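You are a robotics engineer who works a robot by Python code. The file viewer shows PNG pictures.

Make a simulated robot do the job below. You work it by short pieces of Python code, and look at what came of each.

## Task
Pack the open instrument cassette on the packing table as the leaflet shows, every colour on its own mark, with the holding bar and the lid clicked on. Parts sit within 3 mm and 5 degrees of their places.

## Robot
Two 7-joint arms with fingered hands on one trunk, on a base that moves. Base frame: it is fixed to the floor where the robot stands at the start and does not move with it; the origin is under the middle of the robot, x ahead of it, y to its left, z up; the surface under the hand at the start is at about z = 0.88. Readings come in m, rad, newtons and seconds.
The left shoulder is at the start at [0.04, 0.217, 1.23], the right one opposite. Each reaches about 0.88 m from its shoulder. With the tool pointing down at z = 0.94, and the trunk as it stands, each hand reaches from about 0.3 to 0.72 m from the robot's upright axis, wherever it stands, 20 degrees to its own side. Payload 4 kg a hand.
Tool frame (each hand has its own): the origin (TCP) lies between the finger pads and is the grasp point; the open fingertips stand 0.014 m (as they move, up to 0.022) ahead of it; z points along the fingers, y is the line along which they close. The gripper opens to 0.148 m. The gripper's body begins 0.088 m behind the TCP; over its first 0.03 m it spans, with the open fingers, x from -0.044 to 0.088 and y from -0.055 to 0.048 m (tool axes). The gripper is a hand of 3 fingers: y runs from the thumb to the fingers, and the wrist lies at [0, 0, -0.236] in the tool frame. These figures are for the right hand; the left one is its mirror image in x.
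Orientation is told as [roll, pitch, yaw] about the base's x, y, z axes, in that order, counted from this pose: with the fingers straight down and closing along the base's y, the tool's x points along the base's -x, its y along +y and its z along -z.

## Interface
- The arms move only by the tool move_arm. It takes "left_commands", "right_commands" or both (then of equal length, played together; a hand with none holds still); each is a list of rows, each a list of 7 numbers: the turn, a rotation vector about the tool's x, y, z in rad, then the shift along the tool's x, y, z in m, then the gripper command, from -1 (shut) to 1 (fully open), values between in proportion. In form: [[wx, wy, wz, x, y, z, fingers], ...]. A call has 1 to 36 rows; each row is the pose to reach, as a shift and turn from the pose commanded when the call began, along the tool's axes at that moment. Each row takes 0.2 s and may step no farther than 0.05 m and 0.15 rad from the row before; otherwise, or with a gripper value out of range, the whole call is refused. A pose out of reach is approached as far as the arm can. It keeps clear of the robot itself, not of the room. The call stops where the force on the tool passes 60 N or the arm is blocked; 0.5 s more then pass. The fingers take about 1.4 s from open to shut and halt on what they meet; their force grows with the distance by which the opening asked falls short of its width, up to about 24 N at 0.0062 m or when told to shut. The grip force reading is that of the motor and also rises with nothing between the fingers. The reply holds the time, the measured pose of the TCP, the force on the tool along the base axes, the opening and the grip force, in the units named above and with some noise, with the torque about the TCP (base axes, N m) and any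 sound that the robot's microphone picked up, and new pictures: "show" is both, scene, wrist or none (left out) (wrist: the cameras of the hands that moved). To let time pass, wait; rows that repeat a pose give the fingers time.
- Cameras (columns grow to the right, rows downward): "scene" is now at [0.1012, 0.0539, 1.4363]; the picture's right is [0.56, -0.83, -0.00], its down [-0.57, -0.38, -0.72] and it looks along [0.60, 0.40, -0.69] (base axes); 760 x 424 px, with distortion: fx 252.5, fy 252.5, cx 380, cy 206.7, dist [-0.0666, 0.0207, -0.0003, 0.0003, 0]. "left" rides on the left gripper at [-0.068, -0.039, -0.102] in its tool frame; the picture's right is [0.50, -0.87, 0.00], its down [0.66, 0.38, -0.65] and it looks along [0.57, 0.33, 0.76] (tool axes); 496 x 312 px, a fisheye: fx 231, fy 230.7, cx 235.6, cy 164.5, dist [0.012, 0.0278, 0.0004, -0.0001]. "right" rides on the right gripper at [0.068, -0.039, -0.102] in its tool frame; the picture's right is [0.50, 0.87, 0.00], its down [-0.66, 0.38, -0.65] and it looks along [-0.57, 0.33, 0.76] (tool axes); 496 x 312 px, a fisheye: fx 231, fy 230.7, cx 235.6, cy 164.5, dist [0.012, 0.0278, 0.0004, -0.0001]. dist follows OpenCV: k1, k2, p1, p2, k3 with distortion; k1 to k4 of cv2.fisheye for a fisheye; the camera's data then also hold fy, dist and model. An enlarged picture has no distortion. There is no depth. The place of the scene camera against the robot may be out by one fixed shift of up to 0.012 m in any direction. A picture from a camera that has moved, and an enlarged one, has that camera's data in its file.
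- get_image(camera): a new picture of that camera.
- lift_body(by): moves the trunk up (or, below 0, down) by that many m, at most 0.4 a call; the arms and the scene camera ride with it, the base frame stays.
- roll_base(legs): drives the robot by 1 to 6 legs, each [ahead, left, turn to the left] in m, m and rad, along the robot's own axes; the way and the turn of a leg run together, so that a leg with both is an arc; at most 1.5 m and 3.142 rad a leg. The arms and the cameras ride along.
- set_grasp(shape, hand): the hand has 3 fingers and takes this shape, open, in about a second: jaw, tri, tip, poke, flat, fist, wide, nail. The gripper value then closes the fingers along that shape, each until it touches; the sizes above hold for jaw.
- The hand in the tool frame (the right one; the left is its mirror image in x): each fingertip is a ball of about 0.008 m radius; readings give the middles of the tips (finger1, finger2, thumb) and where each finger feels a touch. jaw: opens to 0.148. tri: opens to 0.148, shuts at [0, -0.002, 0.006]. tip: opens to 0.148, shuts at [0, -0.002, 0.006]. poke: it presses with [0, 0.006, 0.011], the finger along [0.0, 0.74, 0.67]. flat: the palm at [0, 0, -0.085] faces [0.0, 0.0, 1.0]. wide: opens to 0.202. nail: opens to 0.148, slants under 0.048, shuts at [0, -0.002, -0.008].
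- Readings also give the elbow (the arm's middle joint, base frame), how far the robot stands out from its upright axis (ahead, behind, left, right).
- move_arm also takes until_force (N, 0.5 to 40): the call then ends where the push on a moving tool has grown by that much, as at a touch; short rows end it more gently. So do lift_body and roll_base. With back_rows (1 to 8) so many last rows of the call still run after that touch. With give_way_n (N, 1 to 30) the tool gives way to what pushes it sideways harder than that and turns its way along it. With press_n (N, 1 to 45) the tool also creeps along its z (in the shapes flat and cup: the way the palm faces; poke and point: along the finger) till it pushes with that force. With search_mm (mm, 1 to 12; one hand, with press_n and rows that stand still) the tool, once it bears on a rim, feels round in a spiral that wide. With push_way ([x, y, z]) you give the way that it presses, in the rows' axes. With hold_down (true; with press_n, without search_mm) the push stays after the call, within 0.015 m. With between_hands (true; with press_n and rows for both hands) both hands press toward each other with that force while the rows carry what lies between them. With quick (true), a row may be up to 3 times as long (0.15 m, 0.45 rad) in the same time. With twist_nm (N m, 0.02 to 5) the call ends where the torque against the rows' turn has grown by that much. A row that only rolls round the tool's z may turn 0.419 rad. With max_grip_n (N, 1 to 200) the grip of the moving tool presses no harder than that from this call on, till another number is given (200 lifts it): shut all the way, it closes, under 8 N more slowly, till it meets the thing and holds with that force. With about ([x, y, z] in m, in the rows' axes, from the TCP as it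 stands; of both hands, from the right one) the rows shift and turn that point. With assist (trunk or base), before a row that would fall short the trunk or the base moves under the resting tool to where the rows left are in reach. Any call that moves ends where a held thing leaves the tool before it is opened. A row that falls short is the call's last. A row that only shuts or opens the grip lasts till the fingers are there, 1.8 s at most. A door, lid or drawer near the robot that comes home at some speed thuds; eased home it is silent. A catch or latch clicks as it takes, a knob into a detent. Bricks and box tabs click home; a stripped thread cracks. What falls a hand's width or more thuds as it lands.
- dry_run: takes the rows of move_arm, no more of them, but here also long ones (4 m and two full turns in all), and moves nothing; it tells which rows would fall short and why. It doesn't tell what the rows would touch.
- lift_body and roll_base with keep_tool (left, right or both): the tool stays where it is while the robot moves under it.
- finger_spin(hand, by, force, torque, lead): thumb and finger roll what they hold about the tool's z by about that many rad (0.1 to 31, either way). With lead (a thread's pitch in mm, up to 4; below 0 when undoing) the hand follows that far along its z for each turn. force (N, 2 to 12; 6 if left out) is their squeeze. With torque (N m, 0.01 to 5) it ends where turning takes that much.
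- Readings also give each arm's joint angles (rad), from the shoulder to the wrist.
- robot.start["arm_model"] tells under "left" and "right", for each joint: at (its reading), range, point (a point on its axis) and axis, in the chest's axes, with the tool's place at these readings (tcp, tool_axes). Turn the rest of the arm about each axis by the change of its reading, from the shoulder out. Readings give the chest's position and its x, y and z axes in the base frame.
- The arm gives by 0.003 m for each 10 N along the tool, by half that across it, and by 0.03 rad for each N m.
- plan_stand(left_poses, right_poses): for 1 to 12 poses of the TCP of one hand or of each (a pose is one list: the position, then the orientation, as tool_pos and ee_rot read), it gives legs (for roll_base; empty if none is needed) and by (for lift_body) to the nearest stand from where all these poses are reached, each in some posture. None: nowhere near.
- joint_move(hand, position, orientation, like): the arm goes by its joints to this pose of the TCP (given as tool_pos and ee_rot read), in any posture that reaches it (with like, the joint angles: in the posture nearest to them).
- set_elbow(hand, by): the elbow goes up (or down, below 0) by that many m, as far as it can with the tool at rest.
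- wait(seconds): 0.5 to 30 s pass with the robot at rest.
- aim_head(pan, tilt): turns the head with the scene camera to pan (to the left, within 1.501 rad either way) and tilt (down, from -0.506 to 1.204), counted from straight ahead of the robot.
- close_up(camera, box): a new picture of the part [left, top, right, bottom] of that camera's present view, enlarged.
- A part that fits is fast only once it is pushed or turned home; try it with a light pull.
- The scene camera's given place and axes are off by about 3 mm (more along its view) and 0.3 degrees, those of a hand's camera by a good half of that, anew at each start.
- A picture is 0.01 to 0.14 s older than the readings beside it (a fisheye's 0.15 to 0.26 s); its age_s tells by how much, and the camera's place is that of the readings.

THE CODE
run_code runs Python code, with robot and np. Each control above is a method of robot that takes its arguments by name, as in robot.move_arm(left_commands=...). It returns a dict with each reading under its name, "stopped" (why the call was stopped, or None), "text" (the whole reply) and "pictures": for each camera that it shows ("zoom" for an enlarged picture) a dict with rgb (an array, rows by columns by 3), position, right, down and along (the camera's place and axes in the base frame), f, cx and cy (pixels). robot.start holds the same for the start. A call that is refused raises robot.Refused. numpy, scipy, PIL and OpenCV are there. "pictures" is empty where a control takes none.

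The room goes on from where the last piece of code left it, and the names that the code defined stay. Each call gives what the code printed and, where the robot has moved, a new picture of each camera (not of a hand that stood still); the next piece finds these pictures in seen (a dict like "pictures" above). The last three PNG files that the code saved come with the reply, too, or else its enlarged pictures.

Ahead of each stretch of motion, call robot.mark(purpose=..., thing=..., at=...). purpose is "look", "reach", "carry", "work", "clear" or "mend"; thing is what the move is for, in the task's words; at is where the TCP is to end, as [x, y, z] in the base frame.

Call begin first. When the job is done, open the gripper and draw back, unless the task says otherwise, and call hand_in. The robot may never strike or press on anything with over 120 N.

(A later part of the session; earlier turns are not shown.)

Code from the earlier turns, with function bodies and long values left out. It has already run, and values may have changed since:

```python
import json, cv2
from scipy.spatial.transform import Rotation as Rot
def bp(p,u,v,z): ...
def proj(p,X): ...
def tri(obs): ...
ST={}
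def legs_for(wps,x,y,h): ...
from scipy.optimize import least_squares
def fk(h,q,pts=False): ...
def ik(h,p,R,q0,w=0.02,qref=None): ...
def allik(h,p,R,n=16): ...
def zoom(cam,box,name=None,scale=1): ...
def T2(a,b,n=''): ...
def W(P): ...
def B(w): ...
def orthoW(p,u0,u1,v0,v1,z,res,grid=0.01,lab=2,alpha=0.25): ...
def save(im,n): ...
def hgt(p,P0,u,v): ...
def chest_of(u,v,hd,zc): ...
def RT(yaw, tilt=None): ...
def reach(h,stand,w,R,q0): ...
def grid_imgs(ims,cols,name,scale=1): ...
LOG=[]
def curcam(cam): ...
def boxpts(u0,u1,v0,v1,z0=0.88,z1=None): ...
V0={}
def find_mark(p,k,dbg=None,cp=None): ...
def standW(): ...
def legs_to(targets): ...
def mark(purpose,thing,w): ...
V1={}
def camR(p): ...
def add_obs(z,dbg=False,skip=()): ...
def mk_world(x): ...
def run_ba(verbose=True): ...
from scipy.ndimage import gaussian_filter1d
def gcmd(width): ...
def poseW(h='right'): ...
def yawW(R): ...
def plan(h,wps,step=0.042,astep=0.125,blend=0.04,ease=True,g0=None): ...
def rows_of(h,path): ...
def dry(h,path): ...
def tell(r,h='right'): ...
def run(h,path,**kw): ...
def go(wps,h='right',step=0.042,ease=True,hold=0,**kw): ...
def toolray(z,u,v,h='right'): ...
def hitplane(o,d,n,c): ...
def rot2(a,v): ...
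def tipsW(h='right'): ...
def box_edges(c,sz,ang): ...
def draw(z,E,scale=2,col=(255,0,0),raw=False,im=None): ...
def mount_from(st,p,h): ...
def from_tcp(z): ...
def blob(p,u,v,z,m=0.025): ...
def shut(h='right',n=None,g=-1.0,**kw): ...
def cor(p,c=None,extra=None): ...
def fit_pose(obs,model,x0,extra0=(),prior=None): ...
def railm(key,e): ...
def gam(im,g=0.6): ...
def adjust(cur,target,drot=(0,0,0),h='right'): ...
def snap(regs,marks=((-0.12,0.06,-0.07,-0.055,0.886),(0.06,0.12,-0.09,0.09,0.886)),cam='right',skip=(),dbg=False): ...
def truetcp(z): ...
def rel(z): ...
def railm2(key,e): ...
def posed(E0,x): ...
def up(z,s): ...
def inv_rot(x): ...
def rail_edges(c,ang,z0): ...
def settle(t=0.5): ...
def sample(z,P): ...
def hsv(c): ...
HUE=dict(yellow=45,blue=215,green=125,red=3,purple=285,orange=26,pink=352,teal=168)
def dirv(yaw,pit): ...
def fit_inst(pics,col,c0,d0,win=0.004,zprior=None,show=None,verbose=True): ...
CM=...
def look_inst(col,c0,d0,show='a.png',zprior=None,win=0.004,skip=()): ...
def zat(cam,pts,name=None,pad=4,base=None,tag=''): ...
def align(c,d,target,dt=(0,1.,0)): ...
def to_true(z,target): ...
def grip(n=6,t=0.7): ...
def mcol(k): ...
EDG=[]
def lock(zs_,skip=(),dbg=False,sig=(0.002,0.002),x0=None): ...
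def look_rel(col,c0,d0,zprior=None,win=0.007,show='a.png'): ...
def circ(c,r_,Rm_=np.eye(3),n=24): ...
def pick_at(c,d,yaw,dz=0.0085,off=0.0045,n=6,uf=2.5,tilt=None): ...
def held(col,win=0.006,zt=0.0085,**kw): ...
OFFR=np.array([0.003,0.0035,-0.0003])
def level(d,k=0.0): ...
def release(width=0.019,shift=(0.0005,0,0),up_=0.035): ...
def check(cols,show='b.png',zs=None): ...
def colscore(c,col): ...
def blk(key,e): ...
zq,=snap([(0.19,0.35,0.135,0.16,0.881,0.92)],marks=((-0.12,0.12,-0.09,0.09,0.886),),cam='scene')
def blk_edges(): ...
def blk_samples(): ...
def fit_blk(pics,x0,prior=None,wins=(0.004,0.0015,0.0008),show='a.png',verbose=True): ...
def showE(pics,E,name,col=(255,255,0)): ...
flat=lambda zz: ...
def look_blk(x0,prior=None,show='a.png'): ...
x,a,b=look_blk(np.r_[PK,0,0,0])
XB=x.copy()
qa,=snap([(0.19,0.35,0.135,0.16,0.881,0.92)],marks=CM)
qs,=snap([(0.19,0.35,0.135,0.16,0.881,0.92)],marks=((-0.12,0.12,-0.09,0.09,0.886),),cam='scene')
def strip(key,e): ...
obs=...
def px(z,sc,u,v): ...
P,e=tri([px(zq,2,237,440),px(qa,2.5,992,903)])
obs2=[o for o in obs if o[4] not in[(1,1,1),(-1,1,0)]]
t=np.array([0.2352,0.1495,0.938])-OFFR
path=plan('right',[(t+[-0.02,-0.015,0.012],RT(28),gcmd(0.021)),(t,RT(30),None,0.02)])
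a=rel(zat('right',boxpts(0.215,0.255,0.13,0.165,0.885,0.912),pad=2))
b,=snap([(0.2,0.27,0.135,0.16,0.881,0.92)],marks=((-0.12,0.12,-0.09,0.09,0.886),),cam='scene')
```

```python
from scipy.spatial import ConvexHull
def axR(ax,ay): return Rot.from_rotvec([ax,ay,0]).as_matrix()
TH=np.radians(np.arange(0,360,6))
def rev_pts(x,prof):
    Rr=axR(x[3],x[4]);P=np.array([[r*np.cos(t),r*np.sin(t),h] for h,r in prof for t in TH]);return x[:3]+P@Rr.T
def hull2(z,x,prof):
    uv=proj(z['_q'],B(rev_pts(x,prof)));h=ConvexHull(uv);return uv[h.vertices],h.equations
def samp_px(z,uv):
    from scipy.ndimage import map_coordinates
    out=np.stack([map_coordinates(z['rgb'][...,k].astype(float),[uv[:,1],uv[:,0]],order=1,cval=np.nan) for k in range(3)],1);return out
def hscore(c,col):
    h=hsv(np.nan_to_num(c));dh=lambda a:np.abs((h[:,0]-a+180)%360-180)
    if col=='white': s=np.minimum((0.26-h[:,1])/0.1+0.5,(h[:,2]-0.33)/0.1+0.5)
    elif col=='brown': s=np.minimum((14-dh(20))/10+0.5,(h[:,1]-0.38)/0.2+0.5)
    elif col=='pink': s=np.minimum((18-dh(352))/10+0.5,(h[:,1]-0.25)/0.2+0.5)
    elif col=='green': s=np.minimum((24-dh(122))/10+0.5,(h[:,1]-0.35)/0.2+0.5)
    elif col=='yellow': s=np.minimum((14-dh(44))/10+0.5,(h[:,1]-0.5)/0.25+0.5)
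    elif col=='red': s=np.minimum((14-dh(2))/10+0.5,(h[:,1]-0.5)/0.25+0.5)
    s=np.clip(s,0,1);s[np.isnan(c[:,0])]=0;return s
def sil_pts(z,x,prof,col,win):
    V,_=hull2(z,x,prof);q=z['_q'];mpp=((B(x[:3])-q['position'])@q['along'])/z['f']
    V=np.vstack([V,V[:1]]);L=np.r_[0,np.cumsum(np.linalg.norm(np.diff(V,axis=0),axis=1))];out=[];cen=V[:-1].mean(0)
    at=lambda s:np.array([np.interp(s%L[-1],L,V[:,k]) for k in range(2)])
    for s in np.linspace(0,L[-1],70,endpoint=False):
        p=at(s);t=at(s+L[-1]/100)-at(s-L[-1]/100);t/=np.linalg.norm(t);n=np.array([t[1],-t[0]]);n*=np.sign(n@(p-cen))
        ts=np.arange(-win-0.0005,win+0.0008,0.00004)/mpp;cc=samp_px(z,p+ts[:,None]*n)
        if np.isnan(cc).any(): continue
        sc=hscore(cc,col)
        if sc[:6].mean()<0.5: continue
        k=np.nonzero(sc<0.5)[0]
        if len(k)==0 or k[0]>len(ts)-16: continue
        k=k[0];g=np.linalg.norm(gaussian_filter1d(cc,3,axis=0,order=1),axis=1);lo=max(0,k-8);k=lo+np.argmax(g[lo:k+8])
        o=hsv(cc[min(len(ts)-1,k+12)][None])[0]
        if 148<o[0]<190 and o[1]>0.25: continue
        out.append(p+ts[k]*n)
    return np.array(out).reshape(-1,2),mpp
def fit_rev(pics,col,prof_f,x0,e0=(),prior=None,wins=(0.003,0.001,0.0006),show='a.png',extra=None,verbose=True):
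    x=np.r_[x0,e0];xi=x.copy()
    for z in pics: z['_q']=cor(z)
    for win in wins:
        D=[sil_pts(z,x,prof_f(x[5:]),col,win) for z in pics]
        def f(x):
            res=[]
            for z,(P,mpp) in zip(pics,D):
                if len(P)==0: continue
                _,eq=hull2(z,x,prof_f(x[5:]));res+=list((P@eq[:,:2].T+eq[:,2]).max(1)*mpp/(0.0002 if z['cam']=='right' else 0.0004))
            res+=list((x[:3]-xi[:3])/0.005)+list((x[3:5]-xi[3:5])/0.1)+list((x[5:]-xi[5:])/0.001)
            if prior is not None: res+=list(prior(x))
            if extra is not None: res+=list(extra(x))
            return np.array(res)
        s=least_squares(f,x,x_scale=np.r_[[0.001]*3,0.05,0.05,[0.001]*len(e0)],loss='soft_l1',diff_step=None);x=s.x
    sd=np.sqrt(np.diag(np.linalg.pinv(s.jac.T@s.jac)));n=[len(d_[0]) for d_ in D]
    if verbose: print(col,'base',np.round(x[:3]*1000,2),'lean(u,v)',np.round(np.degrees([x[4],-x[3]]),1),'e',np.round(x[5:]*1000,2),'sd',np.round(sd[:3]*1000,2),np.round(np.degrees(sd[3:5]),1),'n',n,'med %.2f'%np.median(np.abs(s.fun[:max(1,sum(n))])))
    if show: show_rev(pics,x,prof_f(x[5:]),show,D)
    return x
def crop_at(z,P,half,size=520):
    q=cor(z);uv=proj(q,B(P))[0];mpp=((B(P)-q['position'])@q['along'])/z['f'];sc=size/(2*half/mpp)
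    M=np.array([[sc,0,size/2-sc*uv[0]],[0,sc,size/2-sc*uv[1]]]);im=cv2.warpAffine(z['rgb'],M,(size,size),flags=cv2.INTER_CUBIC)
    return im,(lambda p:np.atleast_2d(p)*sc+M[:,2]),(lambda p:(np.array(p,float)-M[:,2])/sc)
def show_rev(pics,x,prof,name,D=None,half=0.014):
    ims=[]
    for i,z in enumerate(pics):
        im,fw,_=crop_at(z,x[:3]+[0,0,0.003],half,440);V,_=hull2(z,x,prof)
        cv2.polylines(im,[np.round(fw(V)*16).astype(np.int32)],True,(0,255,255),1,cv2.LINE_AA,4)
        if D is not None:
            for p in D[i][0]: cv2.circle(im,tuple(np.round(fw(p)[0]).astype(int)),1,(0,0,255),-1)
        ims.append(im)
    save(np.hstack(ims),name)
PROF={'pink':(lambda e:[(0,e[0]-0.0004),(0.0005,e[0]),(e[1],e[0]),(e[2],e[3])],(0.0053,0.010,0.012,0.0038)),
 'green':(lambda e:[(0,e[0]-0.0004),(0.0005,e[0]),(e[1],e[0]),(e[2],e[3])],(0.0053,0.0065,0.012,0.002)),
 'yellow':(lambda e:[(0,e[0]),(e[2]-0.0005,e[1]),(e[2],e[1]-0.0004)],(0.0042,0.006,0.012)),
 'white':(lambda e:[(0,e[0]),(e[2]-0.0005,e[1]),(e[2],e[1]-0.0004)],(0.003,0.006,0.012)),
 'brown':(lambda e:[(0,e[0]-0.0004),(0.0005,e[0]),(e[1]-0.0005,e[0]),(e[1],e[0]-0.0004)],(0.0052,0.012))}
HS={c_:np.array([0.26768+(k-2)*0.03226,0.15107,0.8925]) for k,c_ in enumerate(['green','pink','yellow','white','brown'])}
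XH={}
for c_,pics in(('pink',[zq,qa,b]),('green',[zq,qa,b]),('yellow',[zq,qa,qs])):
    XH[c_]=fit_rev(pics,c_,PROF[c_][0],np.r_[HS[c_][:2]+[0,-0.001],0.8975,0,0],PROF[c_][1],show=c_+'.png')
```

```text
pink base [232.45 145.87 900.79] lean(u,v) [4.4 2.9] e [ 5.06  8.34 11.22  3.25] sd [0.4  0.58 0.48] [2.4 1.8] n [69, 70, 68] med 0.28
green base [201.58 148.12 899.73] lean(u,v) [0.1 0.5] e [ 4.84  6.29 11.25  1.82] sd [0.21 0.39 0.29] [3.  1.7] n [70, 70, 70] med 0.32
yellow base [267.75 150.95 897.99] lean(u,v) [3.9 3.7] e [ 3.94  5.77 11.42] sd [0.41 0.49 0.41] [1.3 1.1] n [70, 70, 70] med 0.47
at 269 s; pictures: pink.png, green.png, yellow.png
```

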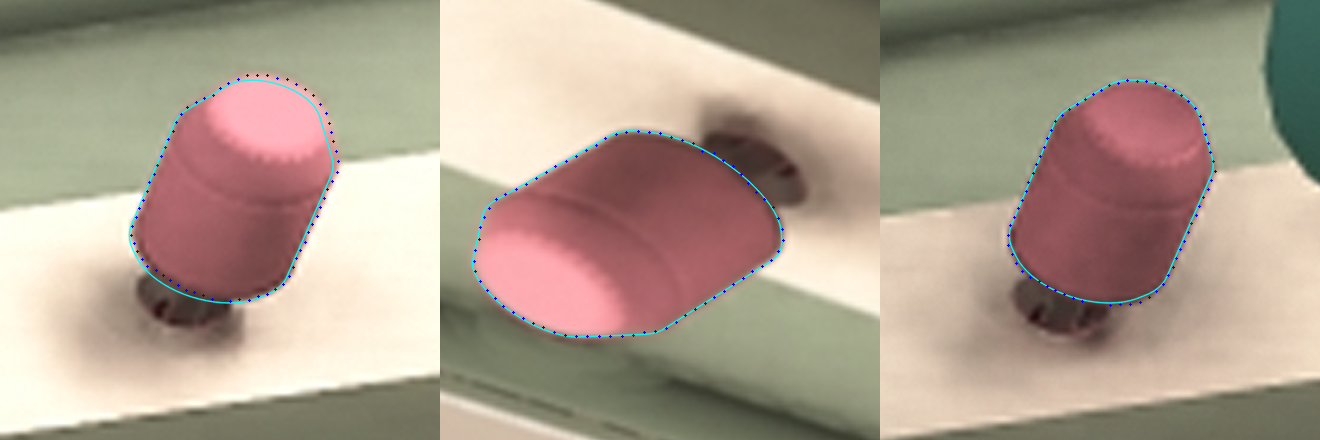

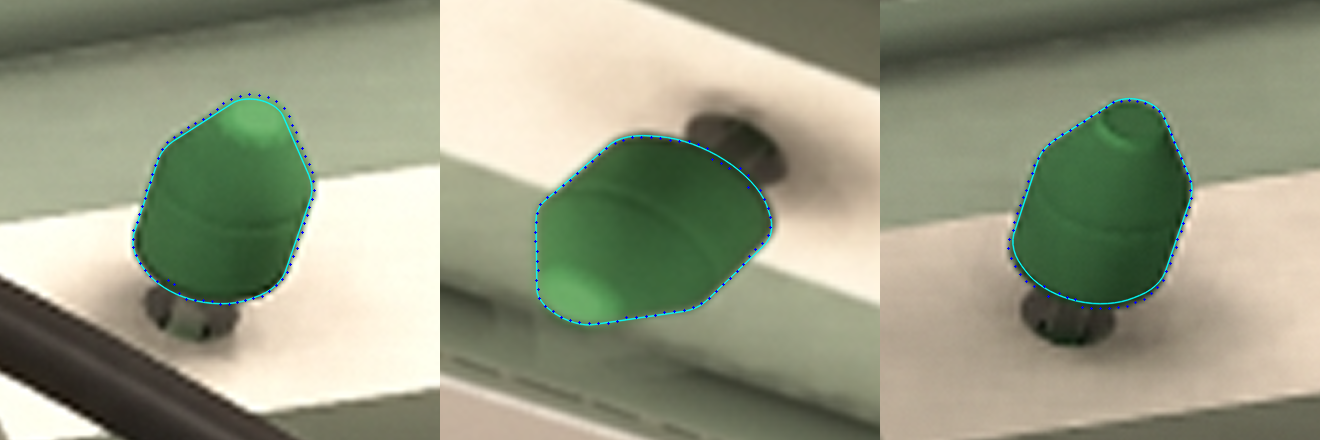

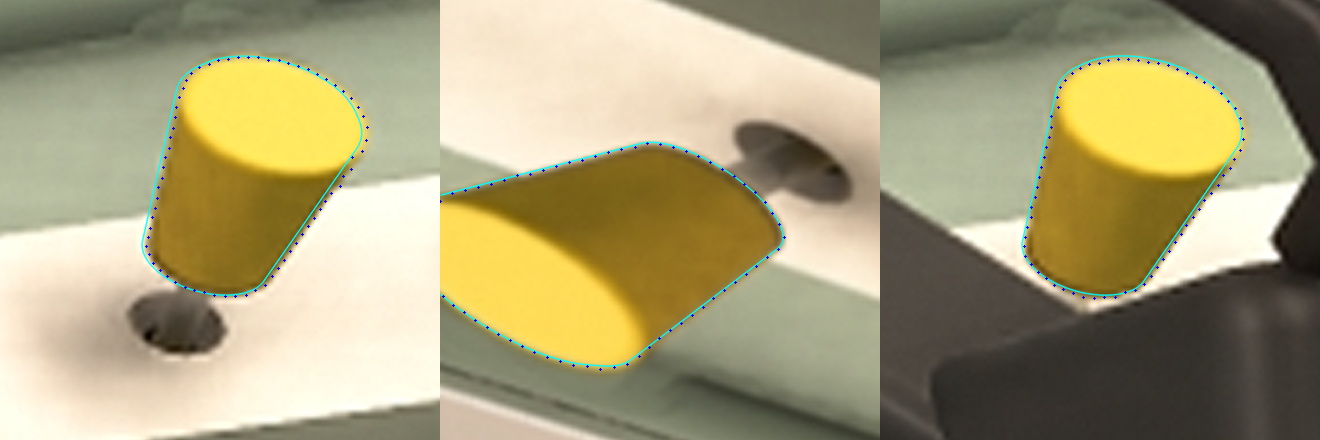

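```python
def thru(P,sd=0.0002):
    def ex(x):
        ax=axR(x[3],x[4])[:,2];p=x[:3]+ax*(P[2]-x[2])/ax[2];return list((p[:2]-P[:2])/sd)
    return ex
HP={'green':(203,543),'pink':(451,506),'yellow':(695,472),'white':(938,439),'brown':(1178,406)}
for c_ in HP:
    Ph=W(bp(*px(zq,2,*HP[c_]),0.8925))
    XH[c_]=fit_rev([zq],c_,PROF[c_][0],np.r_[Ph[:2],0.8975,0,0],PROF[c_][1],show=None,extra=thru(Ph),prior=lambda x:[x[3]/0.02,x[4]/0.02]);print('   hole',np.round(Ph*1000,2))
a1=rel(zat('right',boxpts(0.19,0.34,0.135,0.165,0.881,0.912),pad=2))
save(up(a1,2),'b.png')
xp=fit_rev([a],'pink',PROF['pink'][0],np.r_[XH['pink'][:3]-OFFR,0,0],(0.005,0.0083,0.0113,0.0033),prior=lambda x:[(x[2]-0.8985)/0.0003,x[3]/0.03,x[4]/0.03])
```

```text
green base [203.31 150.55 897.51] lean(u,v) [-0.3  0.2] e [ 4.96  6.38 11.47  1.94] sd [0.15 0.2  0.28] [1.  0.9] n [70] med 0.05
   hole [203.42 150.48 892.5 ]
pink base [236.2  150.74 896.6 ] lean(u,v) [ 2.  -0.9] e [ 5.17  8.48 11.47  3.37] sd [0.21 0.27 0.36] [1.4 1.6] n [69] med 0.07
   hole [235.84 150.94 892.5 ]
yellow base [268.08 150.9  898.22] lean(u,v) [ 0.9 -0.3] e [ 3.98  5.78 11.38] sd [0.17 0.21 0.33] [1. 1.] n [70] med 0.08
   hole [267.89 151.   892.5 ]
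white base [300.06 150.91 893.55] lean(u,v) [-0.  0.] e [ 3.12  6.   12.  ] sd [0.2  0.2  0.86] [1.1 1.1] n [5] med 0.36
   hole [300.07 150.91 892.5 ]
brown base [332.47 150.65 896.71] lean(u,v) [ 1.4 -1.1] e [ 5.01 11.69] sd [0.22 0.24 0.33] [1.4 1.5] n [70] med 0.06
   hole [332.21 150.88 892.5 ]
pink base [232.27 144.33 898.49] lean(u,v) [-1.3 -1.4] e [ 5.21  8.03 11.25  3.27] sd [0.2  0.12 0.3 ] [1.1 1.8] n [70] med 0.14
at 269 s; pictures: b.png, a.png
```

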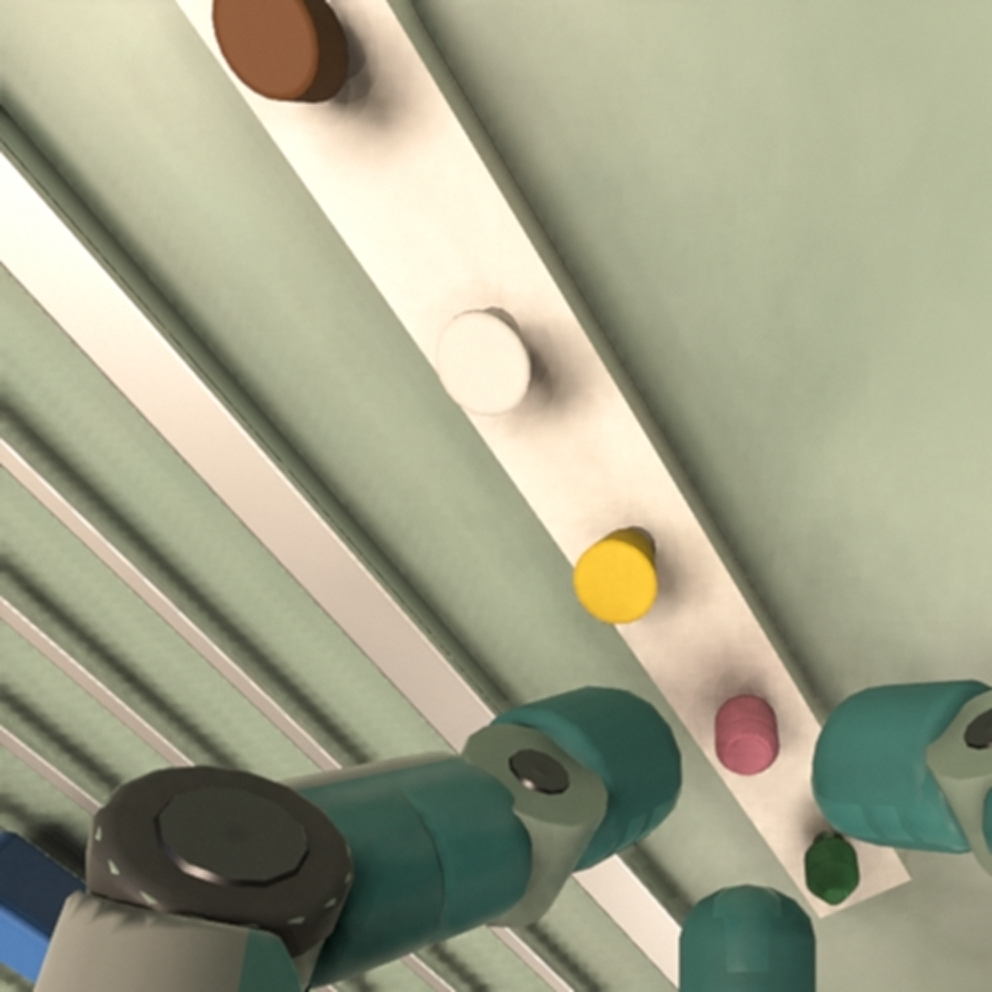

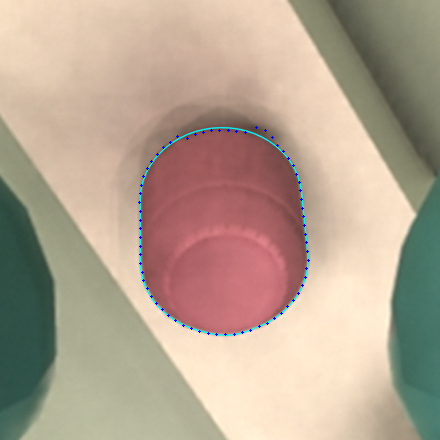

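```python
EH={'pink':(0.0052,0.0083,0.0114,0.0033),'green':(0.005,0.0064,0.0114,0.0019),'yellow':(0.004,0.0058,0.0114),'white':(0.003,0.0058,0.0114),'brown':(0.005,0.0116)}
def prof(c_): return PROF[c_][0](EH[c_])
ZB={'green':0.8975,'pink':0.8966,'yellow':0.8982,'white':0.8982,'brown':0.8967}
out={}
for c_ in('green','pink','yellow'):
    out[c_]=fit_rev([a1],c_,lambda e:prof(c_),np.r_[XH[c_][:2]-[0.004,0.006],ZB[c_],0,0],(),prior=lambda x:[(x[2]-ZB[c_])/0.0001,x[3]/0.02,x[4]/0.02],show=None)
    print('   offset',np.round((XH[c_][:3]-out[c_][:3])*1000,2))
q=cor(a1)
for nm,(u,v),tr in(('near-left',(910,880),(0.26768-0.0801,0.15107-0.0101)),('far-left',(821,916),(0.26768-0.0801,0.15107+0.0101))):
    P=W(bp(*px(a1,2,u,v),0.8925));print(nm,np.round((np.array(tr)-P[:2])*1000,2))
P=W(bp(*px(a1,2,484,362),0.9096));print('white',np.round((np.array([0.3001,0.1509])-P[:2])*1000,2))
P=W(bp(*px(a1,2,266,38),0.9083));print('brown',np.round((np.array([0.3327,0.1505])-P[:2])*1000,2))
print(W(q['position']))
```

```text
green base [199.05 145.26 897.39] lean(u,v) [ 1.6 -0.1] e [] sd [0.17 0.11 0.18] [0.9 1. ] n [70] med 1.25
   offset [4.27 5.29 0.12]
pink base [231.74 144.74 896.62] lean(u,v) [-3.4 -0.6] e [] sd [0.1  0.07 0.1 ] [0.7 0.9] n [70] med 0.20
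   offset [ 4.46  6.   -0.02]
yellow base [264.81 145.51 898.2 ] lean(u,v) [2.  3.6] e [] sd [0.08 0.1  0.1 ] [0.7 0.6] n [70] med 0.14
   offset [3.27 5.39 0.02]
near-left [4.73 5.35]
far-left [4.29 5.99]
white [4.77 7.03]
brown [3.92 6.14]
[0.3005 0.1034 1.0405]
at 269 s; pictures: none, as the robot has not moved
```

```python
t=np.array([0.2317,0.1448,0.9102])
r=go([(t+[0,0,0.012],RT(30),gcmd(0.02),0.012),(t,RT(30),None,0.004)],until_force=2.5);settle()
a=rel(zat('right',boxpts(0.215,0.25,0.13,0.16,0.885,0.912),pad=2))
xp=fit_rev([a],'pink',lambda e:prof('pink'),np.r_[0.2317,0.1448,0.8966,0,0],(),prior=lambda x:[(x[2]-0.8966)/0.0005,x[3]/0.03,x[4]/0.03])
print(poseW()[0],ST['right_fingertips'])
b,=snap([(0.21,0.26,0.135,0.16,0.881,0.92)],marks=((-0.12,0.12,-0.09,0.09,0.886),),cam='scene')
save(up(b,1.5),'b.png')
```

```text
t=271.1 stop=None W=[230.6 146.4 909.9] rpy=[ 0.23  0.11 30.02] F=[ 0.2  0.4 -0.7] T=[-0.02  0.01  0.  ] w=0.0191 gf=0.0
   | right joints allow a turn about the tool's z of: [4.189, -2.443]
pink base [231.26 145.65 898.3 ] lean(u,v) [-2.9 -0.9] e [] sd [0.33 0.2  0.65] [0.9 1.4] n [70] med 0.14
[0.2304 0.1465 0.9098] [[0.0158, 0.0091, 0.0065], [-0.0156, 0.0088, 0.0059], [0.0, -0.0184, 0.0057]]
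Traceback (most recent call last):
  File "code118", line 7, in <module>
    b,=snap([(0.21,0.26,0.135,0.16,0.881,0.92)],marks=((-0.12,0.12,-0.09,0.09,0.886),),cam='scene')
       ~~~~^^^^^^^^^^^^^^^^^^^^^^^^^^^^^^^^^^^^^^^^^^^^^^^^^^^^^^^^^^^^^^^^^^^^^^^^^^^^^^^^^^^^^^^^
  File "code37", line 11, in snap
    ex=lock(zm,skip=skip,dbg=dbg,sig=(0.002,0.002) if cam=='right' else (0.004,0.003))
  File "code68", line 4, in lock
    def lock(zs_,skip=(),dbg=False,sig=(0.002,0.002),x0=None): return _lock(zs_,skip,dbg,(sig[0]/3,sig[1]/3.5),x0)
                                                                      ~~~~~^^^^^^^^^^^^^^^^^^^^^^^^^^^^^^^^^^^^^^^
  File "code63", line 21, in lock
    dh=np.abs((h[...,0]-EH[ins,None]+180)%360-180);smin=np.where(EH[ins]==352,0.25,0.34)[:,None]
                        ~~^^^^^^^^^^
TypeError: unhashable type: 'numpy.ndarray'
at 272 s; pictures: scene, right, a.png
```

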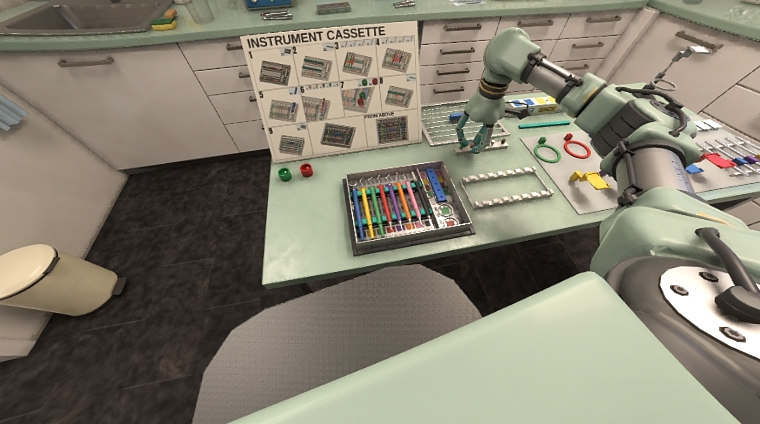

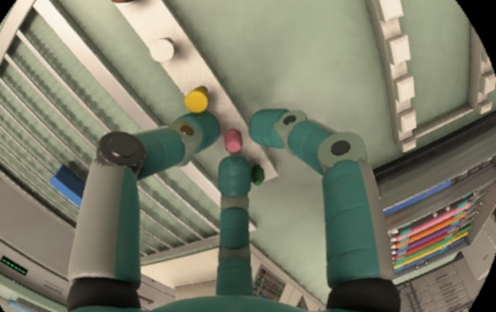

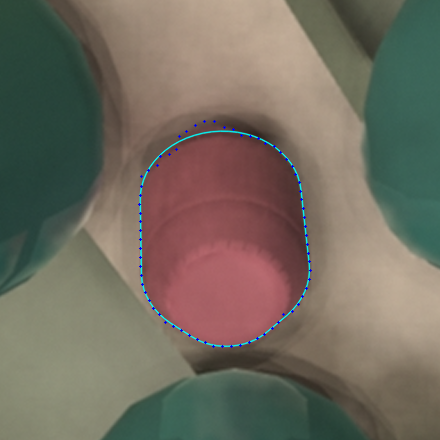

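```python
import linecache
EHD=dict(EH)
def prof(c_): return PROF[c_][0](EHD[c_])
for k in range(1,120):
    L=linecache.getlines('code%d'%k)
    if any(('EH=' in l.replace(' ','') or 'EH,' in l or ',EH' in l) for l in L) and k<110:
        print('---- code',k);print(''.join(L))
```

```text
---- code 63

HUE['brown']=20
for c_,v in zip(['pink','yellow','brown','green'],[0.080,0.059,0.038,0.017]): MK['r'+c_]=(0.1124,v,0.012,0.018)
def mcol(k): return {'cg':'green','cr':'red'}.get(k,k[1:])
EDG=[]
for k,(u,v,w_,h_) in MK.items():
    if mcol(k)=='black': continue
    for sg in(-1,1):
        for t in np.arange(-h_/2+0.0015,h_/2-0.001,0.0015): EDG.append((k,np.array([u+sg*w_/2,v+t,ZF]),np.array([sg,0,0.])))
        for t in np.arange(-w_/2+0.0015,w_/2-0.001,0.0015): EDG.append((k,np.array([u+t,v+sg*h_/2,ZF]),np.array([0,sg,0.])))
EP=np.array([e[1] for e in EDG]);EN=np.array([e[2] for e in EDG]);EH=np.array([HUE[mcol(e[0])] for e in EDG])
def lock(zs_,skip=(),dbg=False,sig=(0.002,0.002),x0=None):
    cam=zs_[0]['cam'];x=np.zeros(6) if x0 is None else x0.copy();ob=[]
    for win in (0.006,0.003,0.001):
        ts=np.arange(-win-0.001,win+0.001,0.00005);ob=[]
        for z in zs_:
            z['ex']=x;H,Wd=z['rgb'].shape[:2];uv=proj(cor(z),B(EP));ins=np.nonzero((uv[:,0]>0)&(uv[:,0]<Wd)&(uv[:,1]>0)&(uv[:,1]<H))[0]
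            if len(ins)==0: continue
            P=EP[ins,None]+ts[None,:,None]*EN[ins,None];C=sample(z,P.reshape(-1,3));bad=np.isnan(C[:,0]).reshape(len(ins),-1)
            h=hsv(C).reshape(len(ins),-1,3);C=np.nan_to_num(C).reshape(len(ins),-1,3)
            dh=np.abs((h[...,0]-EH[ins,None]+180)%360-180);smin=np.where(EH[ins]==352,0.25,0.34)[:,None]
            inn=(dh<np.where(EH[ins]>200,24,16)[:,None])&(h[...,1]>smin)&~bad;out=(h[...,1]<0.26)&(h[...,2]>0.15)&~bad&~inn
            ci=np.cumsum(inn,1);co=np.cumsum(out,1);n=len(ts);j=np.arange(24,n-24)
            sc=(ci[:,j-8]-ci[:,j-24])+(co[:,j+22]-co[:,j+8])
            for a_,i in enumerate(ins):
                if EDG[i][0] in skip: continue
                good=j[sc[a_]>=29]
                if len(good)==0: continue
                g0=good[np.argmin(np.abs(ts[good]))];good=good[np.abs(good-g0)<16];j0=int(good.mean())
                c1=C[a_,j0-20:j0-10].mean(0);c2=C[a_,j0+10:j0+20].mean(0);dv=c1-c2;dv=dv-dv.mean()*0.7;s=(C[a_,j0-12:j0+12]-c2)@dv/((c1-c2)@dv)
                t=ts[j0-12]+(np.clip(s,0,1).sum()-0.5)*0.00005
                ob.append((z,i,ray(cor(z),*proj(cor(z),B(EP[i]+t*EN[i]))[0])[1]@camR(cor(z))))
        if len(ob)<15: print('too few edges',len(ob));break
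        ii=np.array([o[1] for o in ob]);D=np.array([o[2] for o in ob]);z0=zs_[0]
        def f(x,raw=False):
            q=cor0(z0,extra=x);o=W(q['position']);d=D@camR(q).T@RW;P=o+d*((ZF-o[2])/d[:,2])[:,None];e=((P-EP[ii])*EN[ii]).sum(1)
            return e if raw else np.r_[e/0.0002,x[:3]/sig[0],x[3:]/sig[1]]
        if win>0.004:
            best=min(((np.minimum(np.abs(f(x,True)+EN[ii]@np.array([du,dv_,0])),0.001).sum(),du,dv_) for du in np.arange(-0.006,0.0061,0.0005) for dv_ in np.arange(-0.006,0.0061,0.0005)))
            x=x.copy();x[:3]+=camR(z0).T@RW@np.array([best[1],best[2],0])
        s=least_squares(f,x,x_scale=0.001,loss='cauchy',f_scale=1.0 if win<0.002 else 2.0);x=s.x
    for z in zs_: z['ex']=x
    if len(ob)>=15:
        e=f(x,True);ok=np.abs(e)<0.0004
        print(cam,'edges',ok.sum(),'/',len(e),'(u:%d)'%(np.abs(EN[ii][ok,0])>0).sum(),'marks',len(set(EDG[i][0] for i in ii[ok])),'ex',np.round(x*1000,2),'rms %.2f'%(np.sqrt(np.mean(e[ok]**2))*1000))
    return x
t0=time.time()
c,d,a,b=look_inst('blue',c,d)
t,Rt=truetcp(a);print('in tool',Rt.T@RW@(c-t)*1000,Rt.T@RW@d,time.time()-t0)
at 272 s; pictures: none, as the robot has not moved
```

```python
EH=np.array([HUE[mcol(e[0])] for e in EDG])
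SM=((-0.12,0.12,-0.09,0.09,0.886),)
b,=snap([(0.21,0.26,0.135,0.16,0.881,0.92)],marks=SM,cam='scene')
save(up(b,1.5),'b.png')
for zz in(0.8956,0.8966,0.8976,0.8986):
    xp=fit_rev([a],'pink',lambda e:prof('pink'),np.r_[0.2317,0.1448,zz,0,0],(),prior=lambda x:[(x[2]-zz)/0.00002,x[3]/0.03,x[4]/0.03],show=None)
a2=rel(zat('right',boxpts(0.19,0.34,0.135,0.165,0.881,0.912),pad=2));save(up(a2,2),'a.png')
```

```text
scene edges 421 / 505 (u:239) marks 24 ex [-0.43 -0.6  -0.67 -2.13 -0.14 -0.58] rms 0.17
pink base [229.88 146.43 895.6 ] lean(u,v) [-6.1  0.9] e [] sd [0.15 0.09 0.02] [0.9 1.3] n [70] med 0.71
pink base [230.39 146.14 896.6 ] lean(u,v) [-5.   0.3] e [] sd [0.14 0.08 0.02] [0.8 1.2] n [70] med 0.50
pink base [230.89 145.86 897.6 ] lean(u,v) [-3.7 -0.5] e [] sd [0.13 0.08 0.02] [0.8 1.1] n [70] med 0.28
pink base [231.41 145.56 898.6 ] lean(u,v) [-2.6 -1. ] e [] sd [0.12 0.08 0.02] [0.8 1.1] n [70] med 0.13
at 272 s; pictures: b.png, a.png
```

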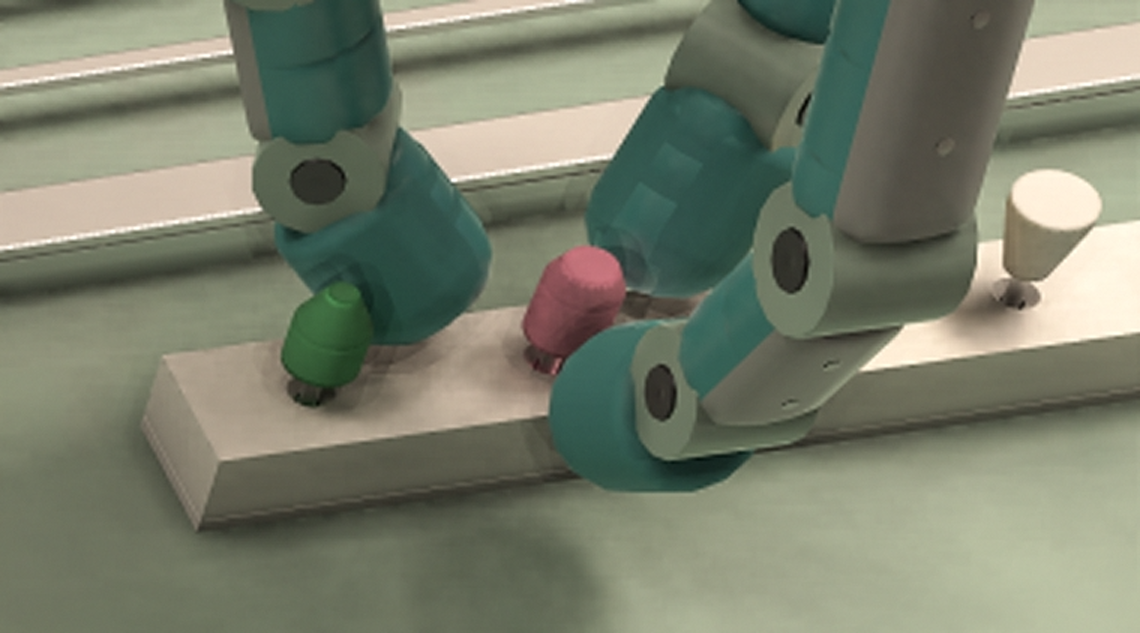

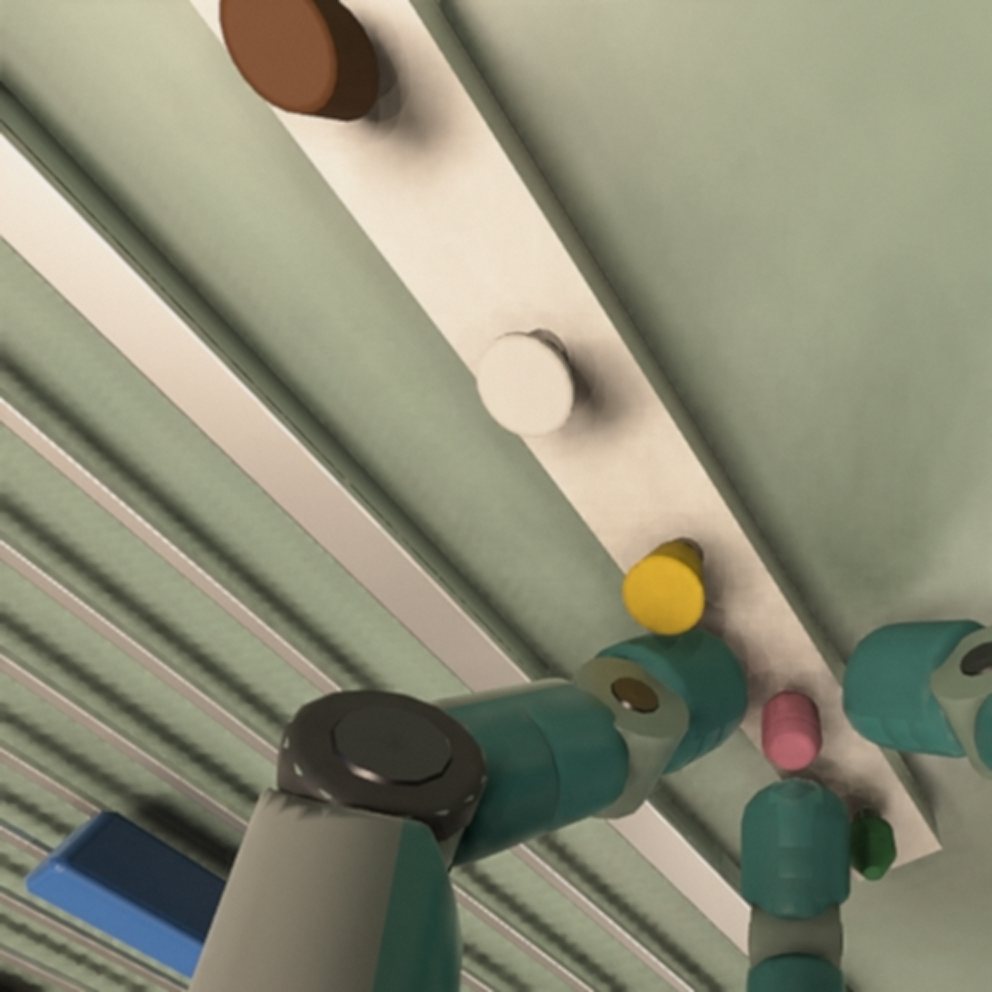

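```python
def fit_off(z,sc,pts):
    q=cor(z)
    f=lambda o:np.concatenate([(proj(q,B(np.array(P)-o))[0]-((np.array(uv)+.5)/sc-.5)) for uv,P in pts])
    s=least_squares(f,np.array([0.004,0.005,0]),x_scale=0.001);print('true-reading',np.round(s.x*1000,2),np.round(s.fun,1));return s.x
top=lambda c_:XH[c_][:3]+axR(*XH[c_][3:5])[:,2]*0.0114
o=fit_off(a2,2,[((526,384),(0.3001,0.1509,0.9096)),((664,595),top('yellow')),((941,847),(0.26768-0.0801,0.15107-0.0101,0.8925)),((278,48),top('brown')),((792,749),top('pink'))])
print('true tcp',poseW()[0]+o,'head',XH['pink'][:3])
```

```text
true-reading [ 4.92  4.75 -0.63] [-5.4 -0.4  4.9  2.2  0.4 -0.5  2.  -0.4 -2.  -0.8]
true tcp [0.2353 0.1512 0.9092] head [0.2362 0.1507 0.8966]
at 272 s; pictures: none, as the robot has not moved
```

```python
w,R=poseW()
r=go([(w+[0.0007,-0.0006,0.0003],R,None)],ease=False)
r=grip(3.5)
a=rel(zat('right',boxpts(0.215,0.25,0.13,0.16,0.885,0.912),pad=2))
b,=snap([(0.21,0.26,0.135,0.16,0.881,0.92)],marks=SM,cam='scene')
save(np.hstack([up(a,1.2)[:549],up(b,1.3)[:549]]) if False else up(a,1.6),'a.png');save(up(b,1.5),'b.png')
```

```text
t=272.0 stop=None W=[231.4 144.8 911.1] rpy=[ 0.23  0.11 30.02] F=[-0.2  0.8  0. ] T=[-0.   -0.01 -0.02] w=0.0191 gf=0.0
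   | right joints allow a turn about the tool's z of: [4.189, -2.443]
t=273.9 stop=None W=[231.4 144.7 911.1] rpy=[ 0.23  0.11 30.02] F=[-0.2  0.5  0.1] T=[-0.01 -0.02  0.01] w=0.0078 gf=3.2
   | right_mean force: [0.22, 0.09, 0.14]
   | right_touch: [[0.0049, 0.0022, 0.0063], [-0.0035, 0.003, 0.006], [-0.0002, -0.0052, 0.006]]
   tips [[0.0104, 0.0062, 0.0057], [-0.0103, 0.0063, 0.0056], [0.0002, -0.012, 0.0052]]
scene edges 426 / 508 (u:242) marks 24 ex [-0.32 -0.66 -0.69 -2.17 -0.35 -0.33] rms 0.17
at 274 s; pictures: scene, right, a.png, b.png
```

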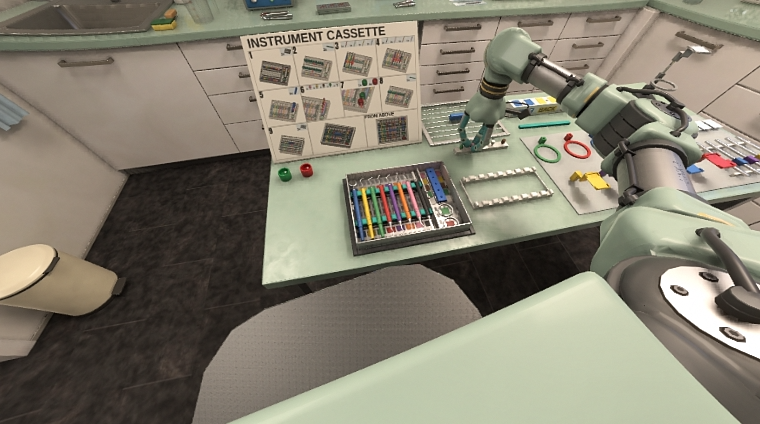

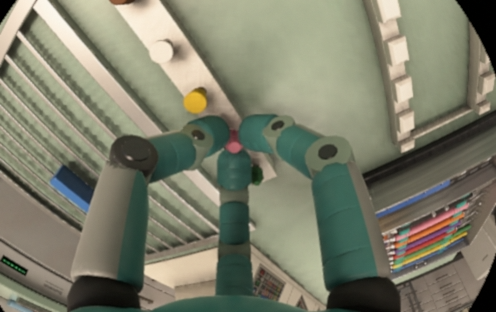

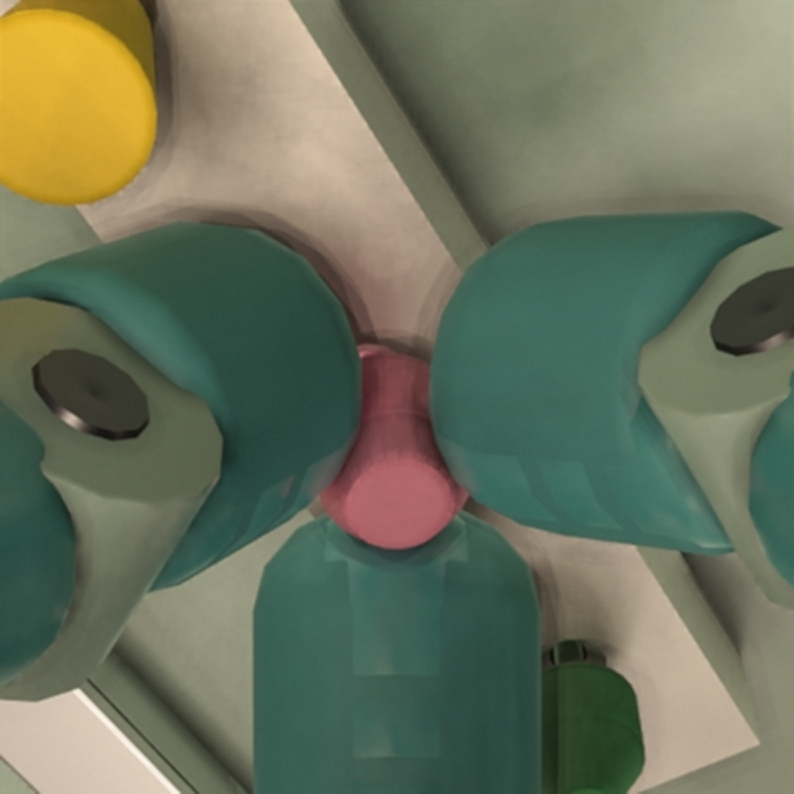

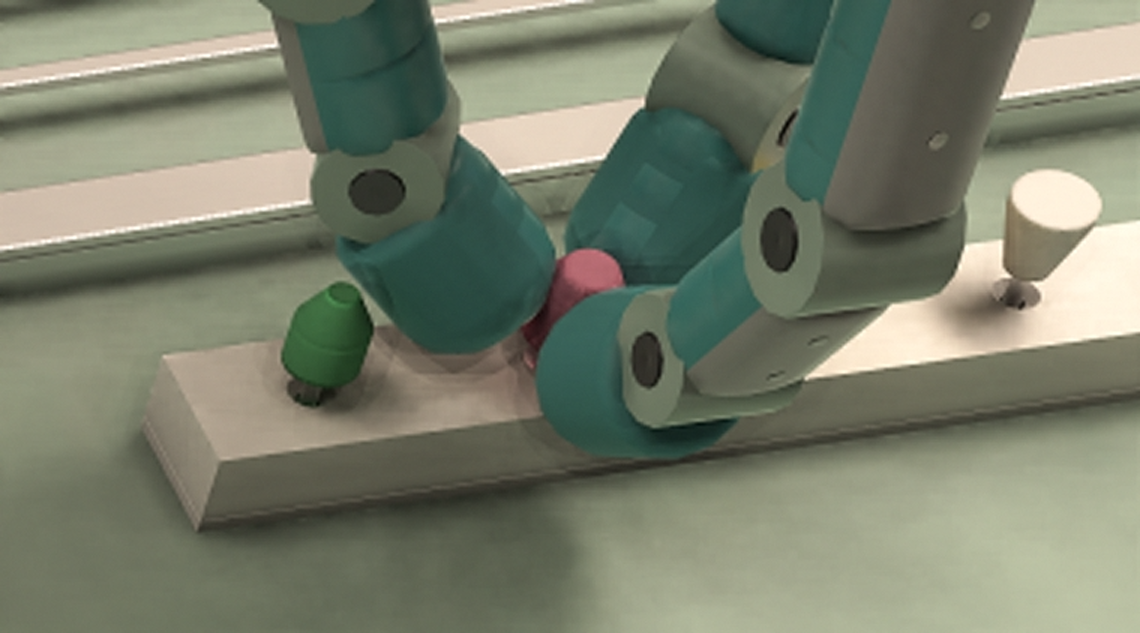

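```python
HOLE={c_:np.array([XB[0],XB[1]+(2-k)*0.021,0.898]) for k,c_ in enumerate(['pink','yellow','brown','green','white'])}
w,R=poseW()
t=HOLE['pink']-[0.0033,0.0042,0];t[2]=0.937
mark('carry','pink bur',np.r_[t[:2],0.922])
r=go([(w+[0,0,0.016],R,None,0.005),(w+[0,0,0.03],R,None,0.012),(w+[-0.03,-0.015,0.05],R,None,0.03),(t+[0.012,0.005,0.025],RT(30),None),(t+[0,0,0.012],RT(30),None,0.012),(t,RT(30),None,0.012)]);settle()
def pics_bur(c_):
    h=HOLE[c_];w=poseW()[0]+OFFR
    a,=snap([(h[0]-0.014,h[0]+0.014,h[1]-0.014,h[1]+0.014,0.895,w[2]+0.002)],marks=CM)
    b,=snap([(h[0]-0.02,h[0]+0.02,h[1]-0.02,h[1]+0.02,0.895,w[2]+0.002)],marks=SM,cam='scene')
    return a,b
a,b=pics_bur('pink')
save(up(a,2),'a.png');save(up(b,2),'b.png')
```

```text
t=276.9 stop=None W=[ 86.8  76.8 934.5] rpy=[ 0.17  0.11 30.02] F=[ 0.2  0.4 -0.2] T=[-0.   -0.01 -0.03] w=0.0074 gf=3.5
   | right_touch: [[0.0038, 0.003, 0.005], [-0.004, 0.003, 0.0054], [0.0, -0.0048, 0.0065]]
   | right joints allow a turn about the tool's z of: [3.84, -3.142]
right edges 354 / 412 (u:168) marks 20 ex [ 0.62  0.06  0.95 -1.87 -3.36 -0.53] rms 0.16
tcp by marks [ 90.7   80.26 935.03] reading [ 86.85  76.77 934.5 ]
scene edges 411 / 484 (u:232) marks 22 ex [ 0.07  0.53 -0.75 -0.09 -1.01 -0.1 ] rms 0.16
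at 277 s; pictures: scene, right, a.png, b.png
```

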